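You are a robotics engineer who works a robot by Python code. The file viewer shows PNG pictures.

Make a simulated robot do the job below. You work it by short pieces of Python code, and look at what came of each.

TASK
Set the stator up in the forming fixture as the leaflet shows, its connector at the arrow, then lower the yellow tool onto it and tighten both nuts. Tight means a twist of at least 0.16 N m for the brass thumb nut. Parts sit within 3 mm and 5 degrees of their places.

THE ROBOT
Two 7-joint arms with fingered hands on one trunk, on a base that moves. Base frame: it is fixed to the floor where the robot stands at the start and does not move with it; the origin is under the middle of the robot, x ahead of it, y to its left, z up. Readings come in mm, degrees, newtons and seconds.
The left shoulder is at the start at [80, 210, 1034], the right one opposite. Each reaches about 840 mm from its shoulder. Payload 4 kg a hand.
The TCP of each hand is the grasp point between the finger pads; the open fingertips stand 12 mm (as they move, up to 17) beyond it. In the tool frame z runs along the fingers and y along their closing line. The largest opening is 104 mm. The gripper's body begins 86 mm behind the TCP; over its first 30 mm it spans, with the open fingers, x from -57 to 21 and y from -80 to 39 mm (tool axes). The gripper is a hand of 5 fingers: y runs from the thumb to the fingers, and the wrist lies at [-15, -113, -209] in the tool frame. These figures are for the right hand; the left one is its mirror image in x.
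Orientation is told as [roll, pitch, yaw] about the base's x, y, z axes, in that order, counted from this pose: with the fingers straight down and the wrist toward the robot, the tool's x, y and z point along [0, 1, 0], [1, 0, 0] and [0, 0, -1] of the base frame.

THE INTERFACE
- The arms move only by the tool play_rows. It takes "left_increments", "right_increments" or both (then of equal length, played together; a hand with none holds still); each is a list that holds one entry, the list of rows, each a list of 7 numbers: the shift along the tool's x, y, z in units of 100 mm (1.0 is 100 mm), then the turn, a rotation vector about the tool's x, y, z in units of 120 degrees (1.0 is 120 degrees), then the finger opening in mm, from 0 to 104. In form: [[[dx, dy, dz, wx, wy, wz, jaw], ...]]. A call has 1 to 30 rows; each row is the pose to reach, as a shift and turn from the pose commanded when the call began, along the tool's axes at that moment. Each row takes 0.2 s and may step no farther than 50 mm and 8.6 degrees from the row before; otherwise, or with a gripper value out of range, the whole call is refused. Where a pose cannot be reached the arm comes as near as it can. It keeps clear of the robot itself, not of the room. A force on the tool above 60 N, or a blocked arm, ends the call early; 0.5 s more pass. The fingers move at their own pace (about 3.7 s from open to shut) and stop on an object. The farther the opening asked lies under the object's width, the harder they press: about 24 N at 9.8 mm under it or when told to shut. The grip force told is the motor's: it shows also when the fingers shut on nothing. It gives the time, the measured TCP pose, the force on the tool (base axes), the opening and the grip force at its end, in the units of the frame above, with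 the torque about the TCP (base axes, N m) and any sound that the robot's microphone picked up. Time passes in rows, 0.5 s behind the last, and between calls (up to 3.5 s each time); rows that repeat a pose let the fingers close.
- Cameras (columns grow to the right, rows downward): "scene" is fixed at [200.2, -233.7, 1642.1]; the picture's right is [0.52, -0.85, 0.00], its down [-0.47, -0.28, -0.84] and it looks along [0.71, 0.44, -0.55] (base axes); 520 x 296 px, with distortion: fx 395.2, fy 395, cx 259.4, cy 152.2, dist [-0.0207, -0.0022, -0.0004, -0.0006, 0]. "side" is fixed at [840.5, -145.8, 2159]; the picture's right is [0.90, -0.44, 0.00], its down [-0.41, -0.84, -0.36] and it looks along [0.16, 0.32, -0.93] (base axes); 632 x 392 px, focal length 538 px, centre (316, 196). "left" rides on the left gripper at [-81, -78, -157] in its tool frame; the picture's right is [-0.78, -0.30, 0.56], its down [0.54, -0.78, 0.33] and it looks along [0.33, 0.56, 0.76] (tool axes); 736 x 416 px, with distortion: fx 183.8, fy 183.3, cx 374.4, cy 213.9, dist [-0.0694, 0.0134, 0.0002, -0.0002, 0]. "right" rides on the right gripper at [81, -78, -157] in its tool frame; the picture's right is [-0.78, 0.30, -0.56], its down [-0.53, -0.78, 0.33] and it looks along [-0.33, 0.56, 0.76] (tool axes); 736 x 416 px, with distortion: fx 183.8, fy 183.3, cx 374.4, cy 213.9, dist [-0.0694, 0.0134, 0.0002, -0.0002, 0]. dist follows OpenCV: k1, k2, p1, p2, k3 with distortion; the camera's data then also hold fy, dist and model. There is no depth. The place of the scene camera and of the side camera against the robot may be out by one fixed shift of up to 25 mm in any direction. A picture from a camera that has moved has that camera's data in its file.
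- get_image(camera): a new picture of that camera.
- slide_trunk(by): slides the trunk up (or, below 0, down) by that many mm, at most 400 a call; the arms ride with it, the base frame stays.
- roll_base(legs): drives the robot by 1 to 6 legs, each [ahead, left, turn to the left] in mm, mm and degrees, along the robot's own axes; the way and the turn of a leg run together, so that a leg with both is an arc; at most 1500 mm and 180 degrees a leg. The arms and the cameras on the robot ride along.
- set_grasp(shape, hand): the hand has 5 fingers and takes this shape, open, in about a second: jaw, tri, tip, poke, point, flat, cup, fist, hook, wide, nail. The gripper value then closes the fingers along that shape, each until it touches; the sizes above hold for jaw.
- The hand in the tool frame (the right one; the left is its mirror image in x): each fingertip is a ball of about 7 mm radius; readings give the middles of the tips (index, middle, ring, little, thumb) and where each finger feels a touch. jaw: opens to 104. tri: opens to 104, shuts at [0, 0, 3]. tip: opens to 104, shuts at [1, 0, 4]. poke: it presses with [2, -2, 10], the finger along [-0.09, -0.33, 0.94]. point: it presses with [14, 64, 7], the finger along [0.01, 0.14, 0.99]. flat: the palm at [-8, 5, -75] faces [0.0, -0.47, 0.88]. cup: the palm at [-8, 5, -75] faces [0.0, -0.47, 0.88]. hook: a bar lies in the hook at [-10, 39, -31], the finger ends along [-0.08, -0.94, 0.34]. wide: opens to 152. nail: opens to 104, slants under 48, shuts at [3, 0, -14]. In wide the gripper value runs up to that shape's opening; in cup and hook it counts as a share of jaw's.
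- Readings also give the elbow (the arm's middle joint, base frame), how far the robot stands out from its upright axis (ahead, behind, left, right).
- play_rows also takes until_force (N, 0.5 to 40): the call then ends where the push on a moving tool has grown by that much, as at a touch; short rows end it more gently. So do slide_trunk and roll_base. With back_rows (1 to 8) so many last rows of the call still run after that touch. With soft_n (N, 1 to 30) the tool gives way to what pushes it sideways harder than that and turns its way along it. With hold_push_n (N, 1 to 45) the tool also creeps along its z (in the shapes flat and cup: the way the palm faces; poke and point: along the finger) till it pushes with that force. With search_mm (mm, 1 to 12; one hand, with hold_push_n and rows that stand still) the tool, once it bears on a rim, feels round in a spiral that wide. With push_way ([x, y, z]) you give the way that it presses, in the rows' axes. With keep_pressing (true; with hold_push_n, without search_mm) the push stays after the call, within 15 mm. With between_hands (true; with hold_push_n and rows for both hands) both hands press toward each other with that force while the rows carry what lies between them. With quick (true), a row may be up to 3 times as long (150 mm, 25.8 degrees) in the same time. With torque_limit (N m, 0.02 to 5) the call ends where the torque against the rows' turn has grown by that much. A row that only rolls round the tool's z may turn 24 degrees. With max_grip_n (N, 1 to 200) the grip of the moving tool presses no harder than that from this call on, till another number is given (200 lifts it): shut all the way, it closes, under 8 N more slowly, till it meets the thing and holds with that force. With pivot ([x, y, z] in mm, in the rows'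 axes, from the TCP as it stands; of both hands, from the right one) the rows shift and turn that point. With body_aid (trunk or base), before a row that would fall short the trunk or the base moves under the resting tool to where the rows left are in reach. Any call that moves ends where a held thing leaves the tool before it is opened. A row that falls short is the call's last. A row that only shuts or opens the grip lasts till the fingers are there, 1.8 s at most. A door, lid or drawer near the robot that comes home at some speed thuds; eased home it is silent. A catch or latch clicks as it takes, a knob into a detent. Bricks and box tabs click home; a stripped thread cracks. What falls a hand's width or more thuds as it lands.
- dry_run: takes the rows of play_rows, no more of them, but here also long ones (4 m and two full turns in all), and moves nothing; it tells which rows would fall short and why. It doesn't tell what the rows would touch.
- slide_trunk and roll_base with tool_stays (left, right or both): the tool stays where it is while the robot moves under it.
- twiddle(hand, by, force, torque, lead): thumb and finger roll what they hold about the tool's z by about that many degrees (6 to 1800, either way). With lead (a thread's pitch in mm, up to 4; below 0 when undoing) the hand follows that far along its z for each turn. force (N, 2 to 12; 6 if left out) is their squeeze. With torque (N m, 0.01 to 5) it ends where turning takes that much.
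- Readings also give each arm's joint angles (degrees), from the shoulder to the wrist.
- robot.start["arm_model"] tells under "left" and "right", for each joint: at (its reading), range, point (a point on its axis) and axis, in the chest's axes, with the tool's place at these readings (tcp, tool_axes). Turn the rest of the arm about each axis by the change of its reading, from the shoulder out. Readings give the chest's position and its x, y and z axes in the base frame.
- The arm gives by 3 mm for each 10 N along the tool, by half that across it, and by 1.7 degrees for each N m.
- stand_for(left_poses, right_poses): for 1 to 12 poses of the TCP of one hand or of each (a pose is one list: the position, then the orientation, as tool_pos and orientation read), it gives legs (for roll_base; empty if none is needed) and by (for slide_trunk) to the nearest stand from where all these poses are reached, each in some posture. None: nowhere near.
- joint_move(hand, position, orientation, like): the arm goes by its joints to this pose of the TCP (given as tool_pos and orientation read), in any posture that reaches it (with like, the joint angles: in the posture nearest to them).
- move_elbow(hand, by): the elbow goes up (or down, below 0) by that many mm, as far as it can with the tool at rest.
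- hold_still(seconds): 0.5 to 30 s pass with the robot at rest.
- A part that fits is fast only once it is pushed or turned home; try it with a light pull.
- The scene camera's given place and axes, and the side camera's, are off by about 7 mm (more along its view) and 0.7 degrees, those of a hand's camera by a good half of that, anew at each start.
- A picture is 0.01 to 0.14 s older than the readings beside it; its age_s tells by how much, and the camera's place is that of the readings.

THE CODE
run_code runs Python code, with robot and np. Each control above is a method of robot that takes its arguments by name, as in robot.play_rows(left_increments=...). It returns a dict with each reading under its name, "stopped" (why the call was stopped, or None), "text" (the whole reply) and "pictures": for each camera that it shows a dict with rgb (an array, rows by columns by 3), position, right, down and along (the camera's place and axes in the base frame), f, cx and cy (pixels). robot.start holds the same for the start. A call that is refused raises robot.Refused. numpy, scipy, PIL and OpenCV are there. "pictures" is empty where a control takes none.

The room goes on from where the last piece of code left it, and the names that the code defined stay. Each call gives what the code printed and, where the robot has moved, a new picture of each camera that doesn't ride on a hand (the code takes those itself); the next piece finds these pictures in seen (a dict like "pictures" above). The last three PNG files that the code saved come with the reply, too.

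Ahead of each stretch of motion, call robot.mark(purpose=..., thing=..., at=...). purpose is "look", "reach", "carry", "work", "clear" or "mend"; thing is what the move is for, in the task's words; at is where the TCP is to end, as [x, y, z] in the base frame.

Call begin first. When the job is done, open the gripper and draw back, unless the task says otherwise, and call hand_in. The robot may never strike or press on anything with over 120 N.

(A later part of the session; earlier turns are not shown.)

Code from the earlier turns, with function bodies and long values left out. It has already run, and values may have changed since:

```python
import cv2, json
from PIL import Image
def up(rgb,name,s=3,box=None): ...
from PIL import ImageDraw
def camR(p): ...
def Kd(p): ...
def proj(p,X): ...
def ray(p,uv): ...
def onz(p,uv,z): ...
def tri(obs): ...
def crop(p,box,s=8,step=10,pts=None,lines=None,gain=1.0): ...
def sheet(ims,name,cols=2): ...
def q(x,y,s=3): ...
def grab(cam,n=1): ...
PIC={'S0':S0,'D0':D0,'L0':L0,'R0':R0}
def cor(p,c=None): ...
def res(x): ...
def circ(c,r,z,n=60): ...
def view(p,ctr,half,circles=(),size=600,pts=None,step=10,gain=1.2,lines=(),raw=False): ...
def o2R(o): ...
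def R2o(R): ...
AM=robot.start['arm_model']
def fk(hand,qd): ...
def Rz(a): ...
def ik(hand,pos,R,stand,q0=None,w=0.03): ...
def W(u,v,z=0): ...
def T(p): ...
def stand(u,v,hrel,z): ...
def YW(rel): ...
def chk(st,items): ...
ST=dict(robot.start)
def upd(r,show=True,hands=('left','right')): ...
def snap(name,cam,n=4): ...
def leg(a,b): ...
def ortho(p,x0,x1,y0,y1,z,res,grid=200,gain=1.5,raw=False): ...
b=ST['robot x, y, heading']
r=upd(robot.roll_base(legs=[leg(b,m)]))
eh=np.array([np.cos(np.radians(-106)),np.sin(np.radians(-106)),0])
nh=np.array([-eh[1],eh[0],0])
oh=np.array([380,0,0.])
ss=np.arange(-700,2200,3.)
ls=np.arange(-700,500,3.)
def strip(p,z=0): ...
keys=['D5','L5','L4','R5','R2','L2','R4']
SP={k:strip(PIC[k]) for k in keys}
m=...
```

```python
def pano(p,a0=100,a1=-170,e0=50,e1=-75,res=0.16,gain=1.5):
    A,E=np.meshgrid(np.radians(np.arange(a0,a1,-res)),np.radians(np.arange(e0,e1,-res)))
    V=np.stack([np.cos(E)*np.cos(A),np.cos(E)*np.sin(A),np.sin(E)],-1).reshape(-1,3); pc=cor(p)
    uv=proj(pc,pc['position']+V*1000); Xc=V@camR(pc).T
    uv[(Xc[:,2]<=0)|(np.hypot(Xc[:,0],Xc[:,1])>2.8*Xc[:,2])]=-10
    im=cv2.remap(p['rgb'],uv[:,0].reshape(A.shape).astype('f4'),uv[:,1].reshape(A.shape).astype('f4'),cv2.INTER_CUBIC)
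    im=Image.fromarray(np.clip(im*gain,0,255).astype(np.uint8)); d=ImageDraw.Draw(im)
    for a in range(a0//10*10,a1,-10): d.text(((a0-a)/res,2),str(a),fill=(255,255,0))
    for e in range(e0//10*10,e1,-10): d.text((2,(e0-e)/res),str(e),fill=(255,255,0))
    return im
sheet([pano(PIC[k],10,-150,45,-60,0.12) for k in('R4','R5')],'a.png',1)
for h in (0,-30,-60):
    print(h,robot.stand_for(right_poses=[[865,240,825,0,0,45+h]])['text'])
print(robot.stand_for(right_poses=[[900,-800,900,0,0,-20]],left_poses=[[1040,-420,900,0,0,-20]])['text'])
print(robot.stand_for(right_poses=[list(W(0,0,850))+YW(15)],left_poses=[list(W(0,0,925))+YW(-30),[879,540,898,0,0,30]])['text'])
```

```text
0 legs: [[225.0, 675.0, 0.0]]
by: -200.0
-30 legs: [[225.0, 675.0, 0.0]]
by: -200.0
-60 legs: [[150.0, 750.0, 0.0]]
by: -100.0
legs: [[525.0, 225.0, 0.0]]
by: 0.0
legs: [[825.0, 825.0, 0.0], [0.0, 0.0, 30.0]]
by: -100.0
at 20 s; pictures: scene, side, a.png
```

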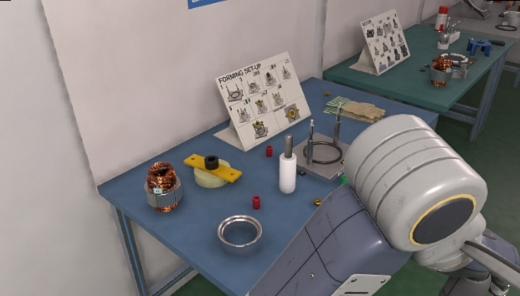

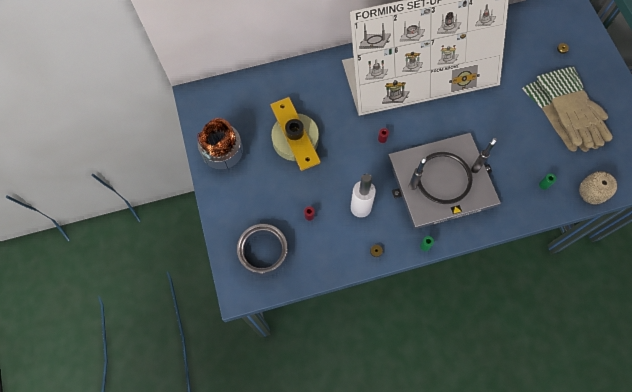

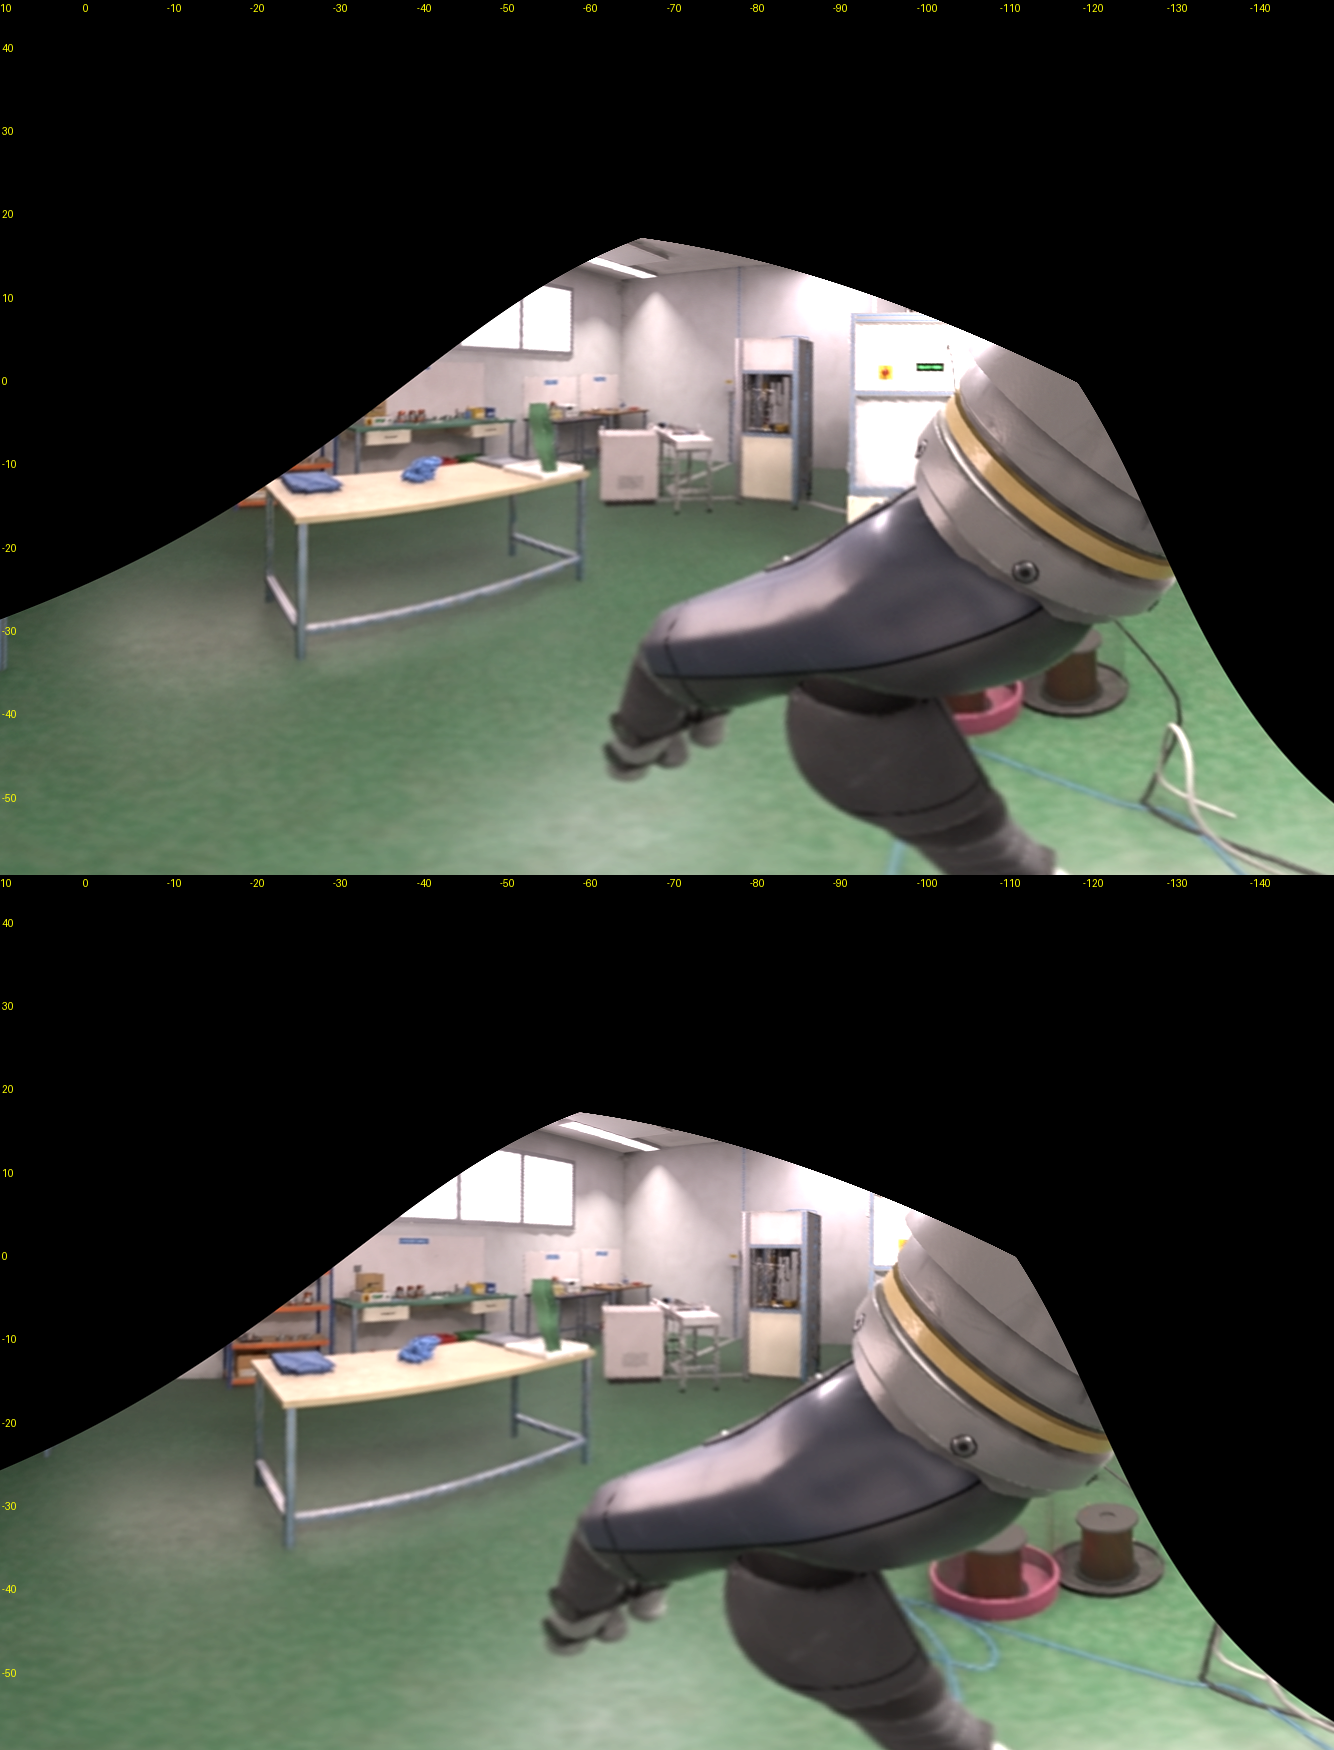

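```python
robot.mark(purpose='mend',thing='way to the bench that the scanner allows',at=[865,240,825])
b=ST['robot x, y, heading']; m=(-370,-1200,-16); m2=(420,-1400,-16)
r=upd(robot.roll_base(legs=[leg(b,m),leg(m,m2)])); print(r['robot x, y, heading'],r['chest position'])
c=np.array(r['chest position']); print('l',(c-oh)@nh,'s',(c-oh)@eh,'uv',T(c))
EPOCH=5
snap('L6','left');snap('R6','right')
up(PIC['L6']['rgb'],'a.png',1.5); up(PIC['R6']['rgb'],'b.png',1.5)
sheet([ortho(PIC[k],-1600,2000,-3600,600,0,6,400) for k in('L6','R6')],'c.png')
```

```text
t 23.8 stopped: stopped in leg 1: the robot was blocked (the scanner: something stands in the base's way); the commanded pose is now the measured one {'stops so far': 5, 'stopped in leg 1': "the robot was blocked (the scanner: something stands in the base's way); the commanded pose is now the measured one"}
  left [479.6, -338.8, 1270.9] [-0.1, 0.2, -27.0] F [0.2, 0.0, 0.1] M [-0.01, 0.02, 0.01] open 103.8 grip 0.0 q [53, 78, -30, 97, 59, -116, 16]
  right [237.3, -686.1, 1281.4] [-0.1, 0.1, -27.0] F [0.2, 0.1, 0.1] M [0.03, 0.0, 0.01] open 103.5 grip 0.1 q [-63, 84, 34, 108, -75, -116, -29]
[-106.3, -428.6, -27.0] [-100.9, -429.9, 1297.9]
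l -343.77425031100967 s 545.8004074962781 uv [-1345.03  -887.93  1297.9 ]
at 24 s; pictures: scene, side, a.png, b.png, c.png
```

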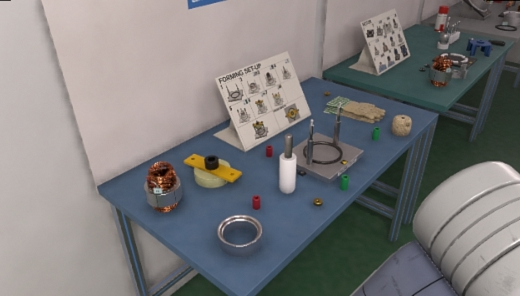

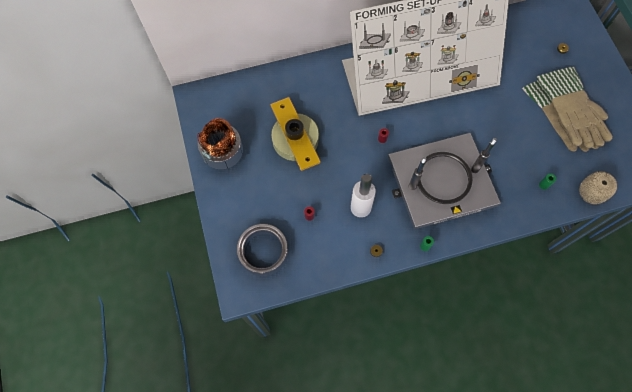

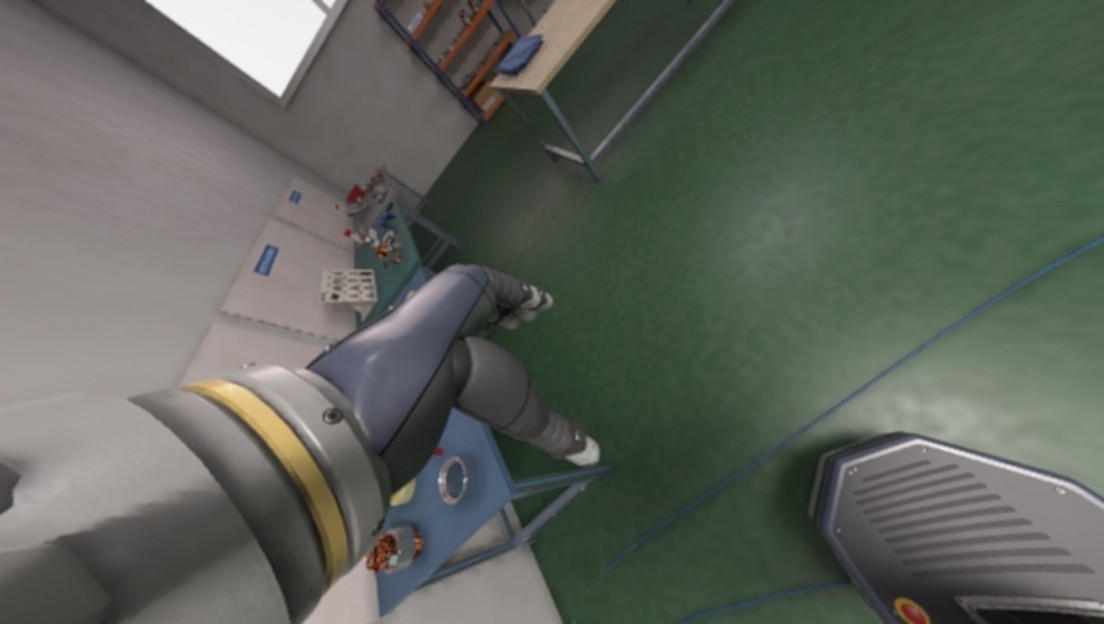

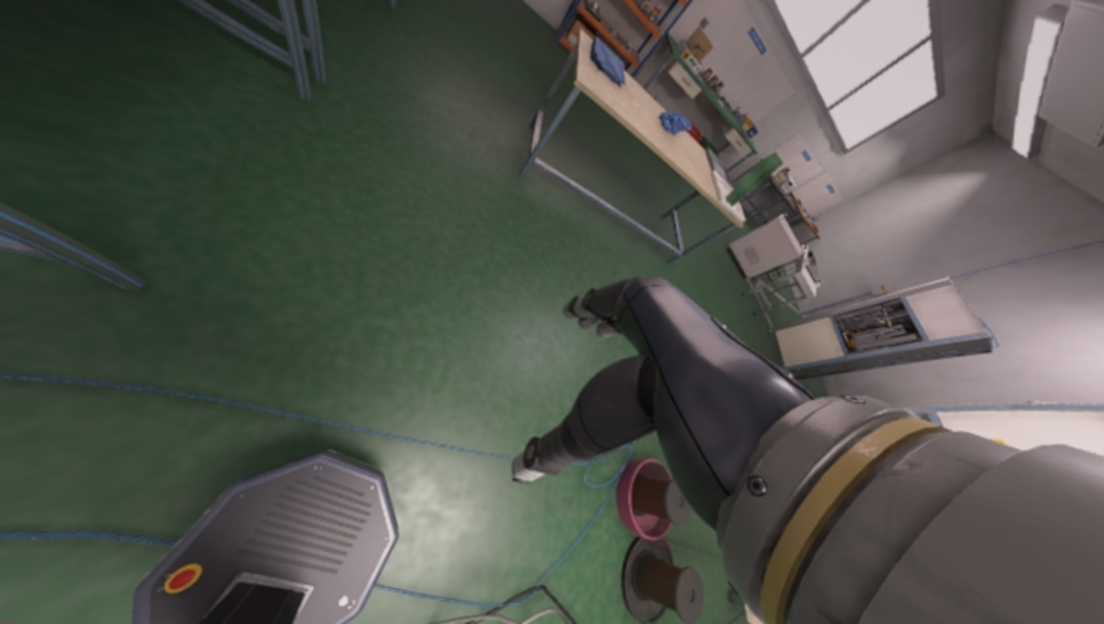

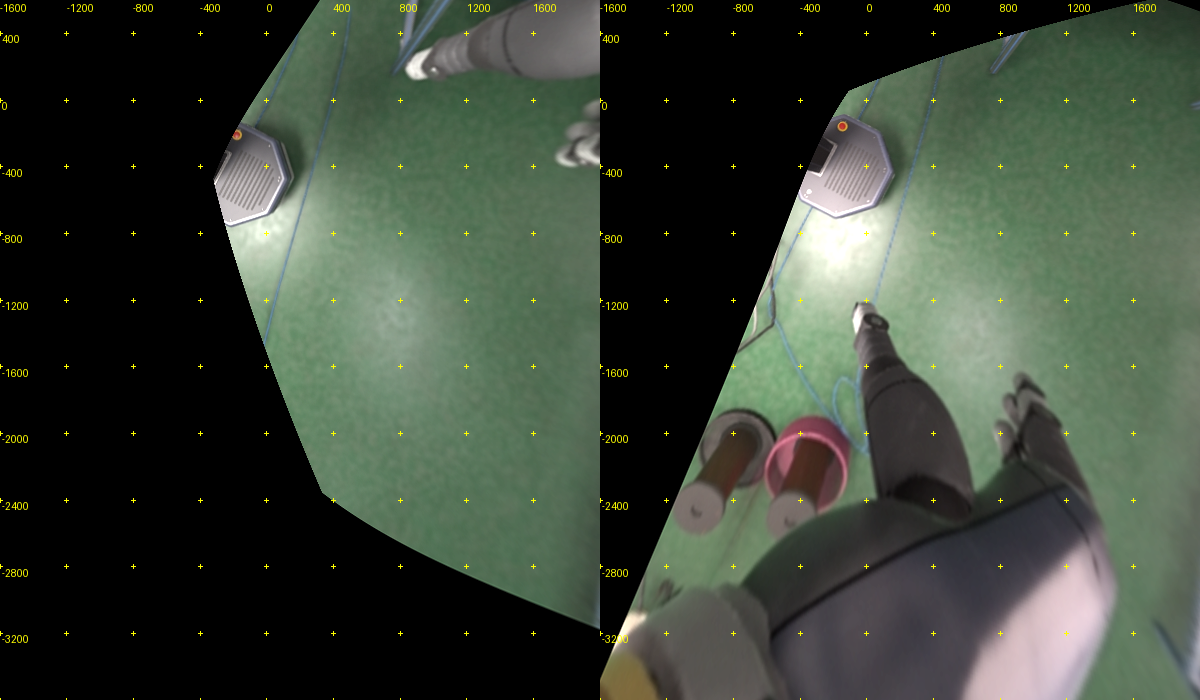

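```python
snap('L6','left',12);snap('R6','right',12)
for k in('L6','R6'): SP[k]=strip(PIC[k])
def trace(k,guess,s0,s1,w=35,dark=False):
    out=[]
    for s_ in range(s0,s1,24):
        a=SP[k][:,(ss>=s_-12)&(ss<s_+12)].mean(1); g=np.interp(s_,*guess); m=np.abs(ls-g)<w
        bl=(-a[:,1] if dark else a[:,2]-a[:,1])[m]; bl=bl-np.linspace(bl[:3].mean(),bl[-3:].mean(),len(bl)); wv=np.clip(bl-0.25*bl.max(),0,None)
        if bl.max()>8 and a[m].min()>3: out.append((s_,(wv*ls[m]).sum()/wv.sum()))
    return np.array(out)
def plot(series,xr,yr,w=1500,h=480):
    im=Image.new('RGB',(w,h),'white'); d=ImageDraw.Draw(im); f=lambda x,y:((x-xr[0])/(xr[1]-xr[0])*w,h-(y-yr[0])/(yr[1]-yr[0])*h)
    for x in range(int(xr[0]),int(xr[1]),100): d.line([f(x,yr[0]),f(x,yr[1])],fill=(220,220,220)); d.text(f(x,yr[1]),str(x),fill='black')
    for y in np.linspace(yr[0],yr[1],7): d.text(f(xr[0],y),f'{y:.0f}',fill='black')
    for a,c in zip(series,['red','blue','green','black','orange','purple']):
        for x,y in a: X,Y=f(x,y); d.ellipse([X-2,Y-2,X+2,Y+2],fill=c)
    return im
g2=([-560,-270,100,1200,1600],[-36,0,9,7,22]); g1=([-520,-290,100,600,1000,1300],[-310,-300,-355,-460,-545,-590])
h2=[trace(k,g2,-540,1700) for k in('L5','L6','R5','R6','L4')]
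h1=[trace(k,g1,-500,1330,45) for k in('L5','L6','R5','R6','R4','R2')]
h1=[np.c_[a[:,0],a[:,1]-(-345-0.19*a[:,0])] for a in h1]
sheet([plot(h2,(-600,1700),(-10,26)),plot(h1,(-600,1700),(-40,20))],'a.png',1)
stops=[(3,1,0),(19.3,1.9,1),(40,28.7,1),(-149,-227.3,-35.5),(-72.4,-367.3,-28.1),(-100.9,-429.9,-27)]
ims=[]
for k in('R4','R2'):
    im=ortho(PIC[k],-900,900,-1900,1000,0,2.5,200,gain=1.1); d=ImageDraw.Draw(im)
    for (x,y,h),c in zip(stops,['white','red','red','white','orange','magenta']):
        X,Y=(x+900)/2.5,(1000-y)/2.5; d.ellipse([X-134,Y-134,X+134,Y+134],outline=c); d.ellipse([X-2,Y-2,X+2,Y+2],fill=c)
    ims.append(im)
sheet(ims,'b.png')
```

```text
at 24 s; pictures: a.png, b.png
```

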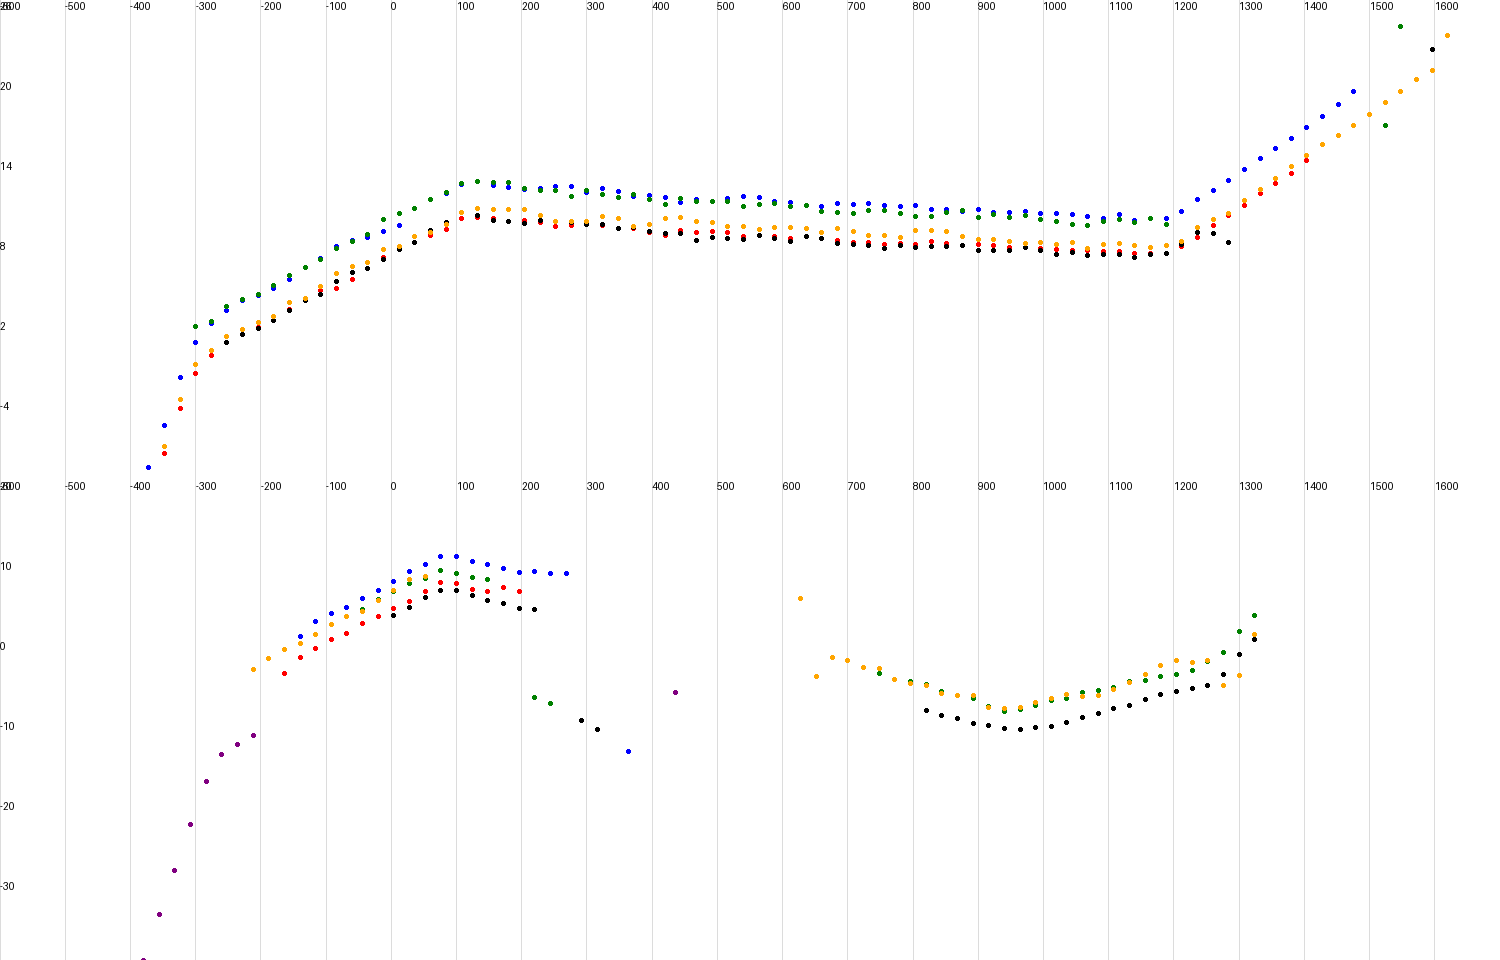

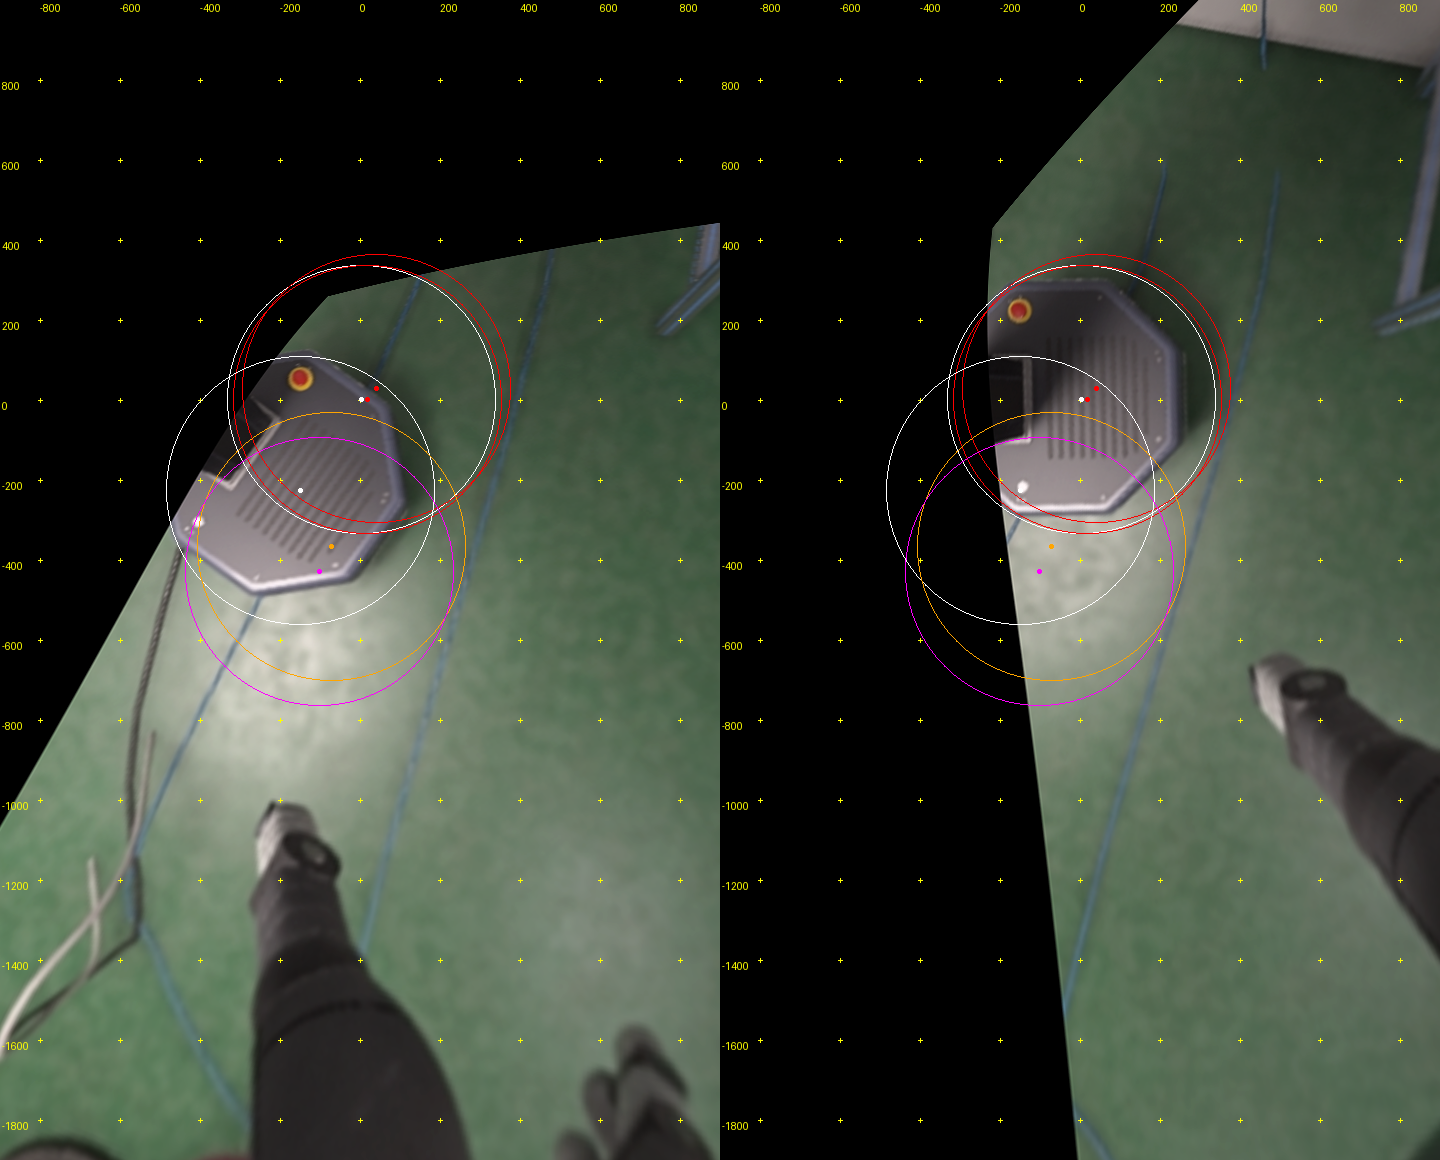

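```python
b=ST['robot x, y, heading']; m=(620,-600,b[2])
r=upd(robot.roll_base(legs=[leg(b,m)],until_force=8)); print(r['robot x, y, heading'],r['chest position'],r['chest axes'])
c=np.array(r['chest position']); print('l',(c-oh)@nh,'s',(c-oh)@eh,'uv',T(c))
```

```text
t 25.4 stopped: stopped in leg 1: the robot was blocked (the scanner: something stands in the base's way); the commanded pose is now the measured one {'stops so far': 6, 'stopped in leg 1': "the robot was blocked (the scanner: something stands in the base's way); the commanded pose is now the measured one"}
  left [479.5, -338.8, 1270.9] [-0.1, 0.2, -27.0] F [0.6, -0.3, -0.4] M [-0.01, 0.0, 0.01] open 103.8 grip 0.1 q [53, 78, -30, 97, 59, -116, 16]
  right [237.3, -686.1, 1281.4] [-0.1, 0.1, -27.0] F [-0.1, 0.6, -0.5] M [0.0, 0.03, -0.02] open 103.5 grip 0.0 q [-63, 84, 34, 108, -75, -116, -29]
[-106.3, -428.6, -27.0] [-101.0, -430.0, 1297.9] [[0.8905, -0.455, -0.0036], [0.455, 0.8905, -0.0034], [0.0047, 0.0014, 1.0]]
l -343.84281274502183 s 545.9240974014537 uv [-1345.11  -888.05  1297.9 ]
at 25 s; pictures: scene, side
```

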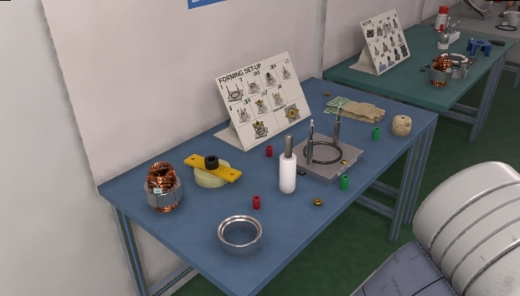

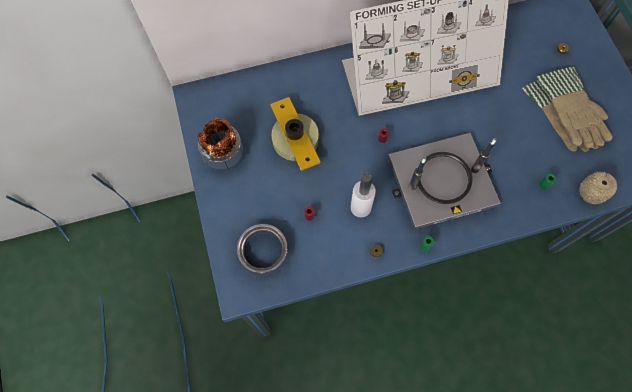

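```python
robot.mark(purpose='look',thing='a free way round the machine to the bench',at=[-460,-660,1281])
r=upd(robot.roll_base(legs=[[0,0,-105]])); print(r['robot x, y, heading'],r['chest position'])
c=np.array(r['chest position']); print('l',(c-oh)@nh,'s',(c-oh)@eh,'uv',T(c))
EPOCH=6
snap('L7','left');snap('R7','right')
sheet([pano(PIC[k],-30,-270,25,-80,0.16) for k in('L7','R7')],'a.png',1)
sheet([ortho(PIC[k],-3600,1200,-5000,1600,0,7,400) for k in('L7','R7')],'c.png')
```

```text
t 28.0 stopped: stopped in leg 1: the robot was blocked (the scanner: something stands in the base's way); the commanded pose is now the measured one {'stops so far': 7, 'stopped in leg 1': "the robot was blocked (the scanner: something stands in the base's way); the commanded pose is now the measured one"}
  left [479.0, -361.2, 1272.5] [-0.1, 0.1, -29.0] F [-0.4, -0.2, -0.4] M [0.01, 0.0, 0.0] open 103.8 grip 0.0 q [54, 78, -30, 97, 59, -116, 15]
  right [226.0, -699.3, 1280.3] [0.0, 0.2, -29.0] F [-0.2, 0.0, 0.1] M [0.01, 0.02, -0.06] open 103.5 grip 0.0 q [-63, 84, 33, 108, -75, -116, -29]
[-106.9, -428.8, -28.8] [-103.8, -434.8, 1297.7]
l -345.21128618572754 s 551.3099381382452 uv [-1347.03  -893.27  1297.7 ]
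at 28 s; pictures: scene, side, a.png, c.png
```

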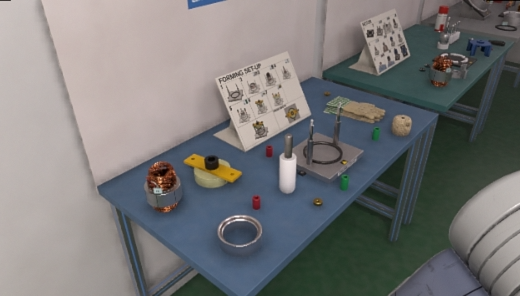

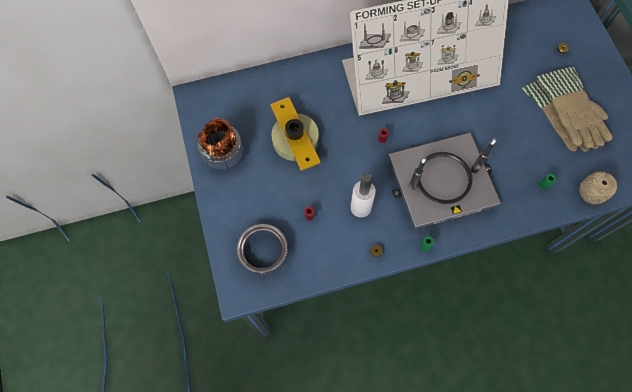

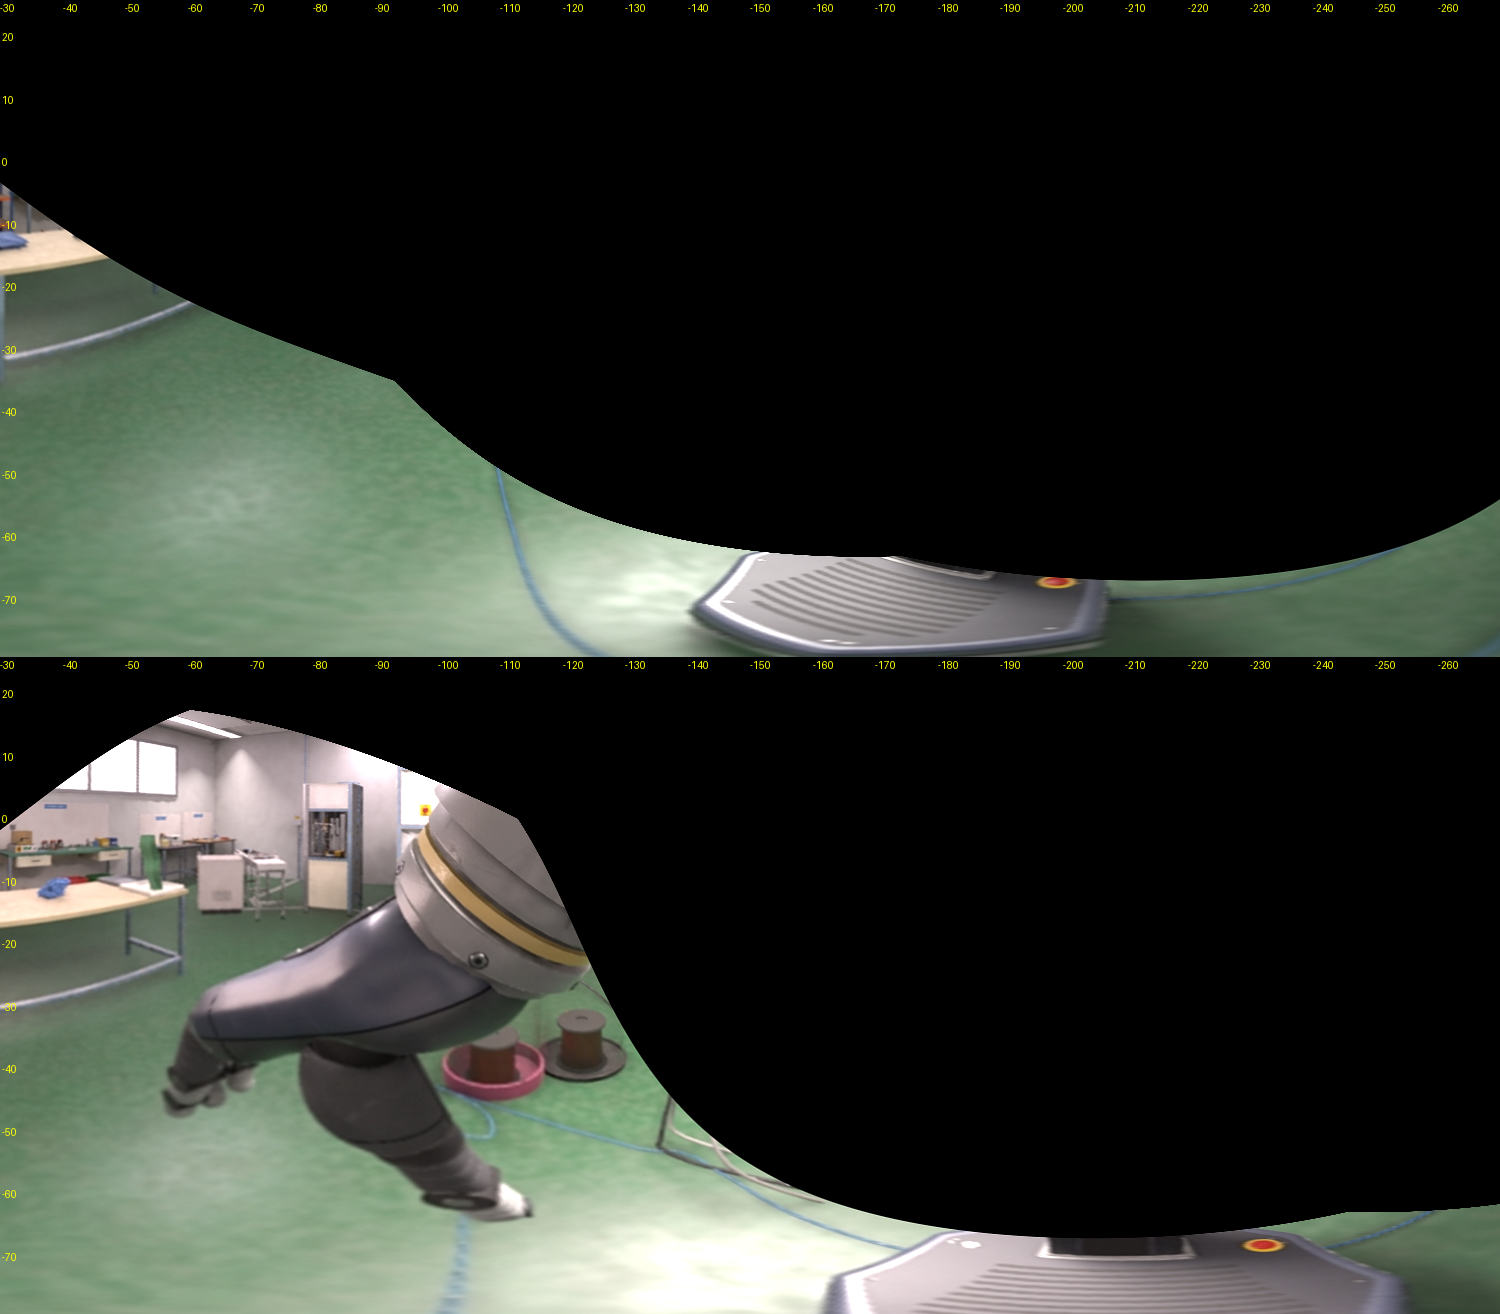

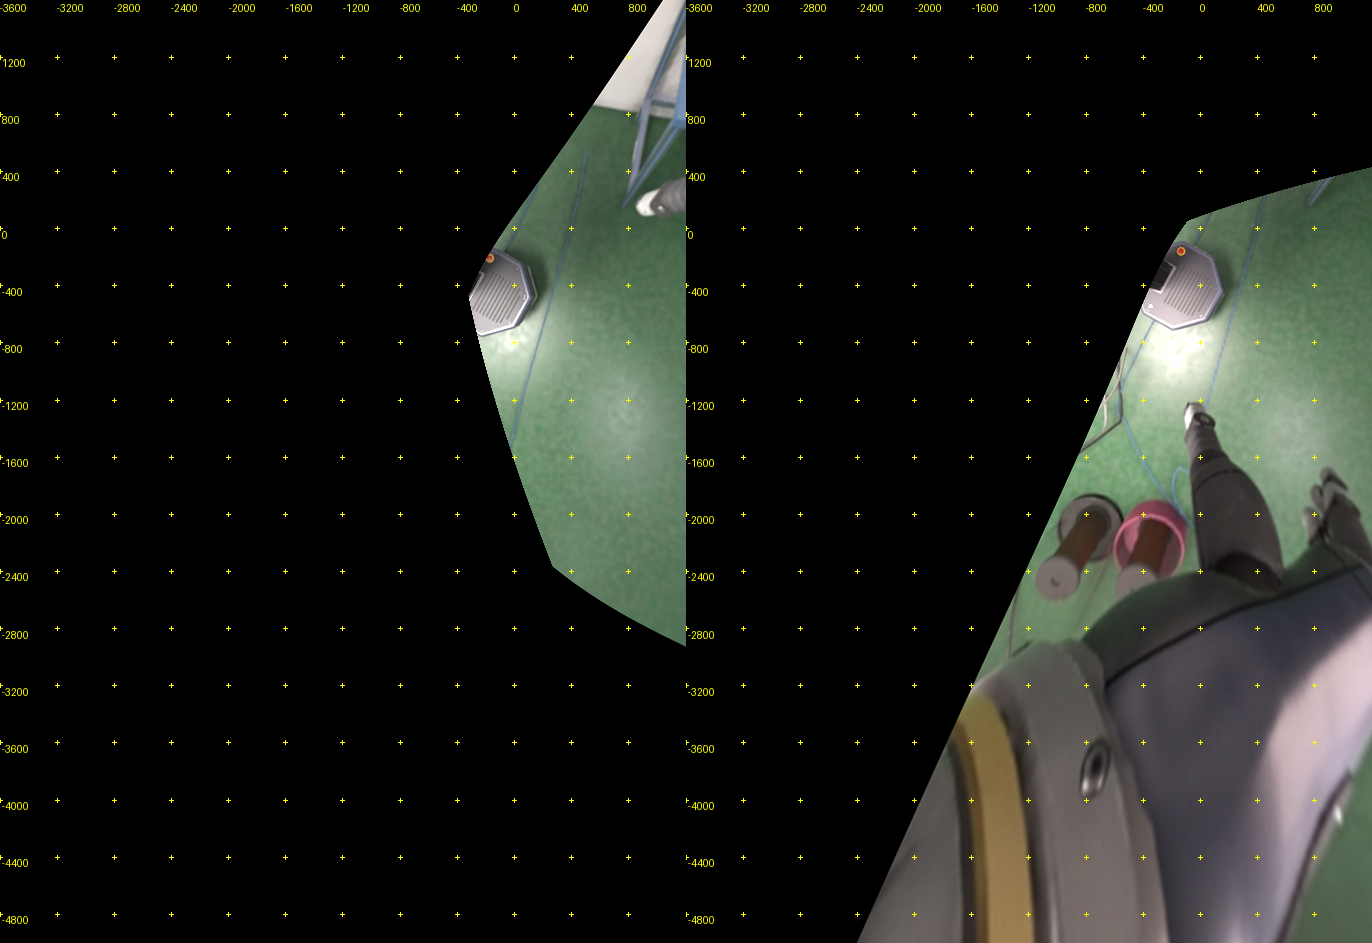

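```python
maskR=np.zeros((416,736),np.uint8)
cv2.fillPoly(maskR,[np.array([(370,200),(432,178),(545,258),(736,290),(736,416),(478,416),(472,350),(430,295),(338,328),(338,300),(395,240)],np.int32)],1)
def visible(pos,R,P):
    pc=cor(PIC['R7']); p0,Rr=PIC['R7']['right_pose']
    cp=pos+R@(Rr.T@(pc['position']-p0)); Rc=camR(pc)@Rr@R.T
    o=dict(pc); o['position']=cp; o['right'],o['down'],o['along']=Rc
    uv=proj(o,P); Xc=(P-cp)@Rc.T
    ok=(Xc[:,2]>0)&(np.hypot(Xc[:,0],Xc[:,1])<2.6*Xc[:,2])&(uv[:,0]>0)&(uv[:,0]<735)&(uv[:,1]>0)&(uv[:,1]<415)
    i=np.where(ok)[0]; ok[i]=maskR[uv[i,1].astype(int),uv[i,0].astype(int)]==0
    return ok
c=np.array(ST['chest position']); stN=(c[0],c[1],-29,c[2])
Pg=np.array([[c[0]+r_*np.cos(np.radians(a)),c[1]+r_*np.sin(np.radians(a)),0] for a in range(-215,-85,8) for r_ in(700,1200,2000,3000,4500)])
qn=np.array(ST['right_joint angles']); rng=np.random.default_rng(0); best=[]
lo,hi=np.array(AM['right']['range']).T
for i in range(6000):
    qd=np.clip(qn+rng.normal(0,1,7)*[25,20,30,25,40,30,50]+[95,-15,0,-30,20,30,0],lo+8,hi-8)
    p,R,pts=fk('right',qd); p=Rz(-29)@p+c; R=Rz(-29)@R
    if p[2]<1000 or p[0]<-450: continue
    v=visible(p,R,Pg).mean(); best.append((v-0.0012*np.linalg.norm(qd-qn),v,qd,p,R2o(R)))
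best.sort(key=lambda t:-t[0])
for b_ in best[:8]: print(round(b_[1],2),np.round(b_[2]),np.round(b_[3]),np.round(b_[4]))
```

```text
0.89 [  15.   93.   47.   75. -110.  -94.  -59.] [ -190. -1069.  1331.] [-52.  24. -98.]
0.89 [  31.   59.   23.   69.  -64. -107.  -52.] [ -148. -1120.  1126.] [-50.  39. -84.]
0.87 [  13.   54.   29.   61.  -77. -107.   -9.] [  -39. -1077.  1059.] [ -55.   21. -106.]
0.88 [  17.   92.   25.   38.  -88. -107.  -30.] [   -8. -1144.  1326.] [-58.  20. -92.]
0.85 [  2.  54.  46.  66. -99. -95. -29.] [  -69. -1073.  1087.] [ -73.   28. -100.]
0.86 [  -5.   61.   70.   63. -103.  -94.  -70.] [  -60. -1037.  1036.] [-66.  73. -73.]
0.85 [  11.   52.   24.   80.  -83. -107.  -60.] [  -79. -1059.  1166.] [-73.  39. -88.]
0.87 [ -25.   66.   73.   50. -117.  -98.   33.] [ 139. -957. 1012.] [ -50.    5. -106.]
at 28 s; pictures: none, as the robot has not moved
```

```python
robot.mark(purpose='look',thing='a free way round the machine to the bench',at=[-130,-1050,1240])
QR_home=list(ST['right_joint angles'])
r=upd(robot.joint_move(hand='right',position=[-130,-1050,1240],orientation=[-52,28,-100],like=[15,75,35,75,-90,-100,-45]))
snap('R8','right',6)
pano(PIC['R8'],-60,-290,30,-88,0.15,gain=1.2).save('a.png')
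ortho(PIC['R8'],-4400,1200,-5600,2000,0,6,400,gain=1.2).save('b.png')
up(PIC['R8']['rgb'],'c.png',2)
```

```text
t 31.3 stopped: None {'stops so far': 7}
  left [478.9, -361.3, 1272.4] [-0.1, 0.1, -29.0] F [-0.4, 0.4, -0.6] M [0.0, -0.03, 0.02] open 103.8 grip 0.0 q [54, 78, -29, 96, 59, -116, 15]
  right [-129.0, -1049.6, 1238.6] [-52.1, 27.9, -100.1] F [0.7, -0.2, -1.0] M [0.0, 0.0, 0.02] open 103.5 grip 0.1 q [1, 89, 63, 79, -119, -88, -46]
at 31 s; pictures: scene, side, a.png, b.png, c.png
```

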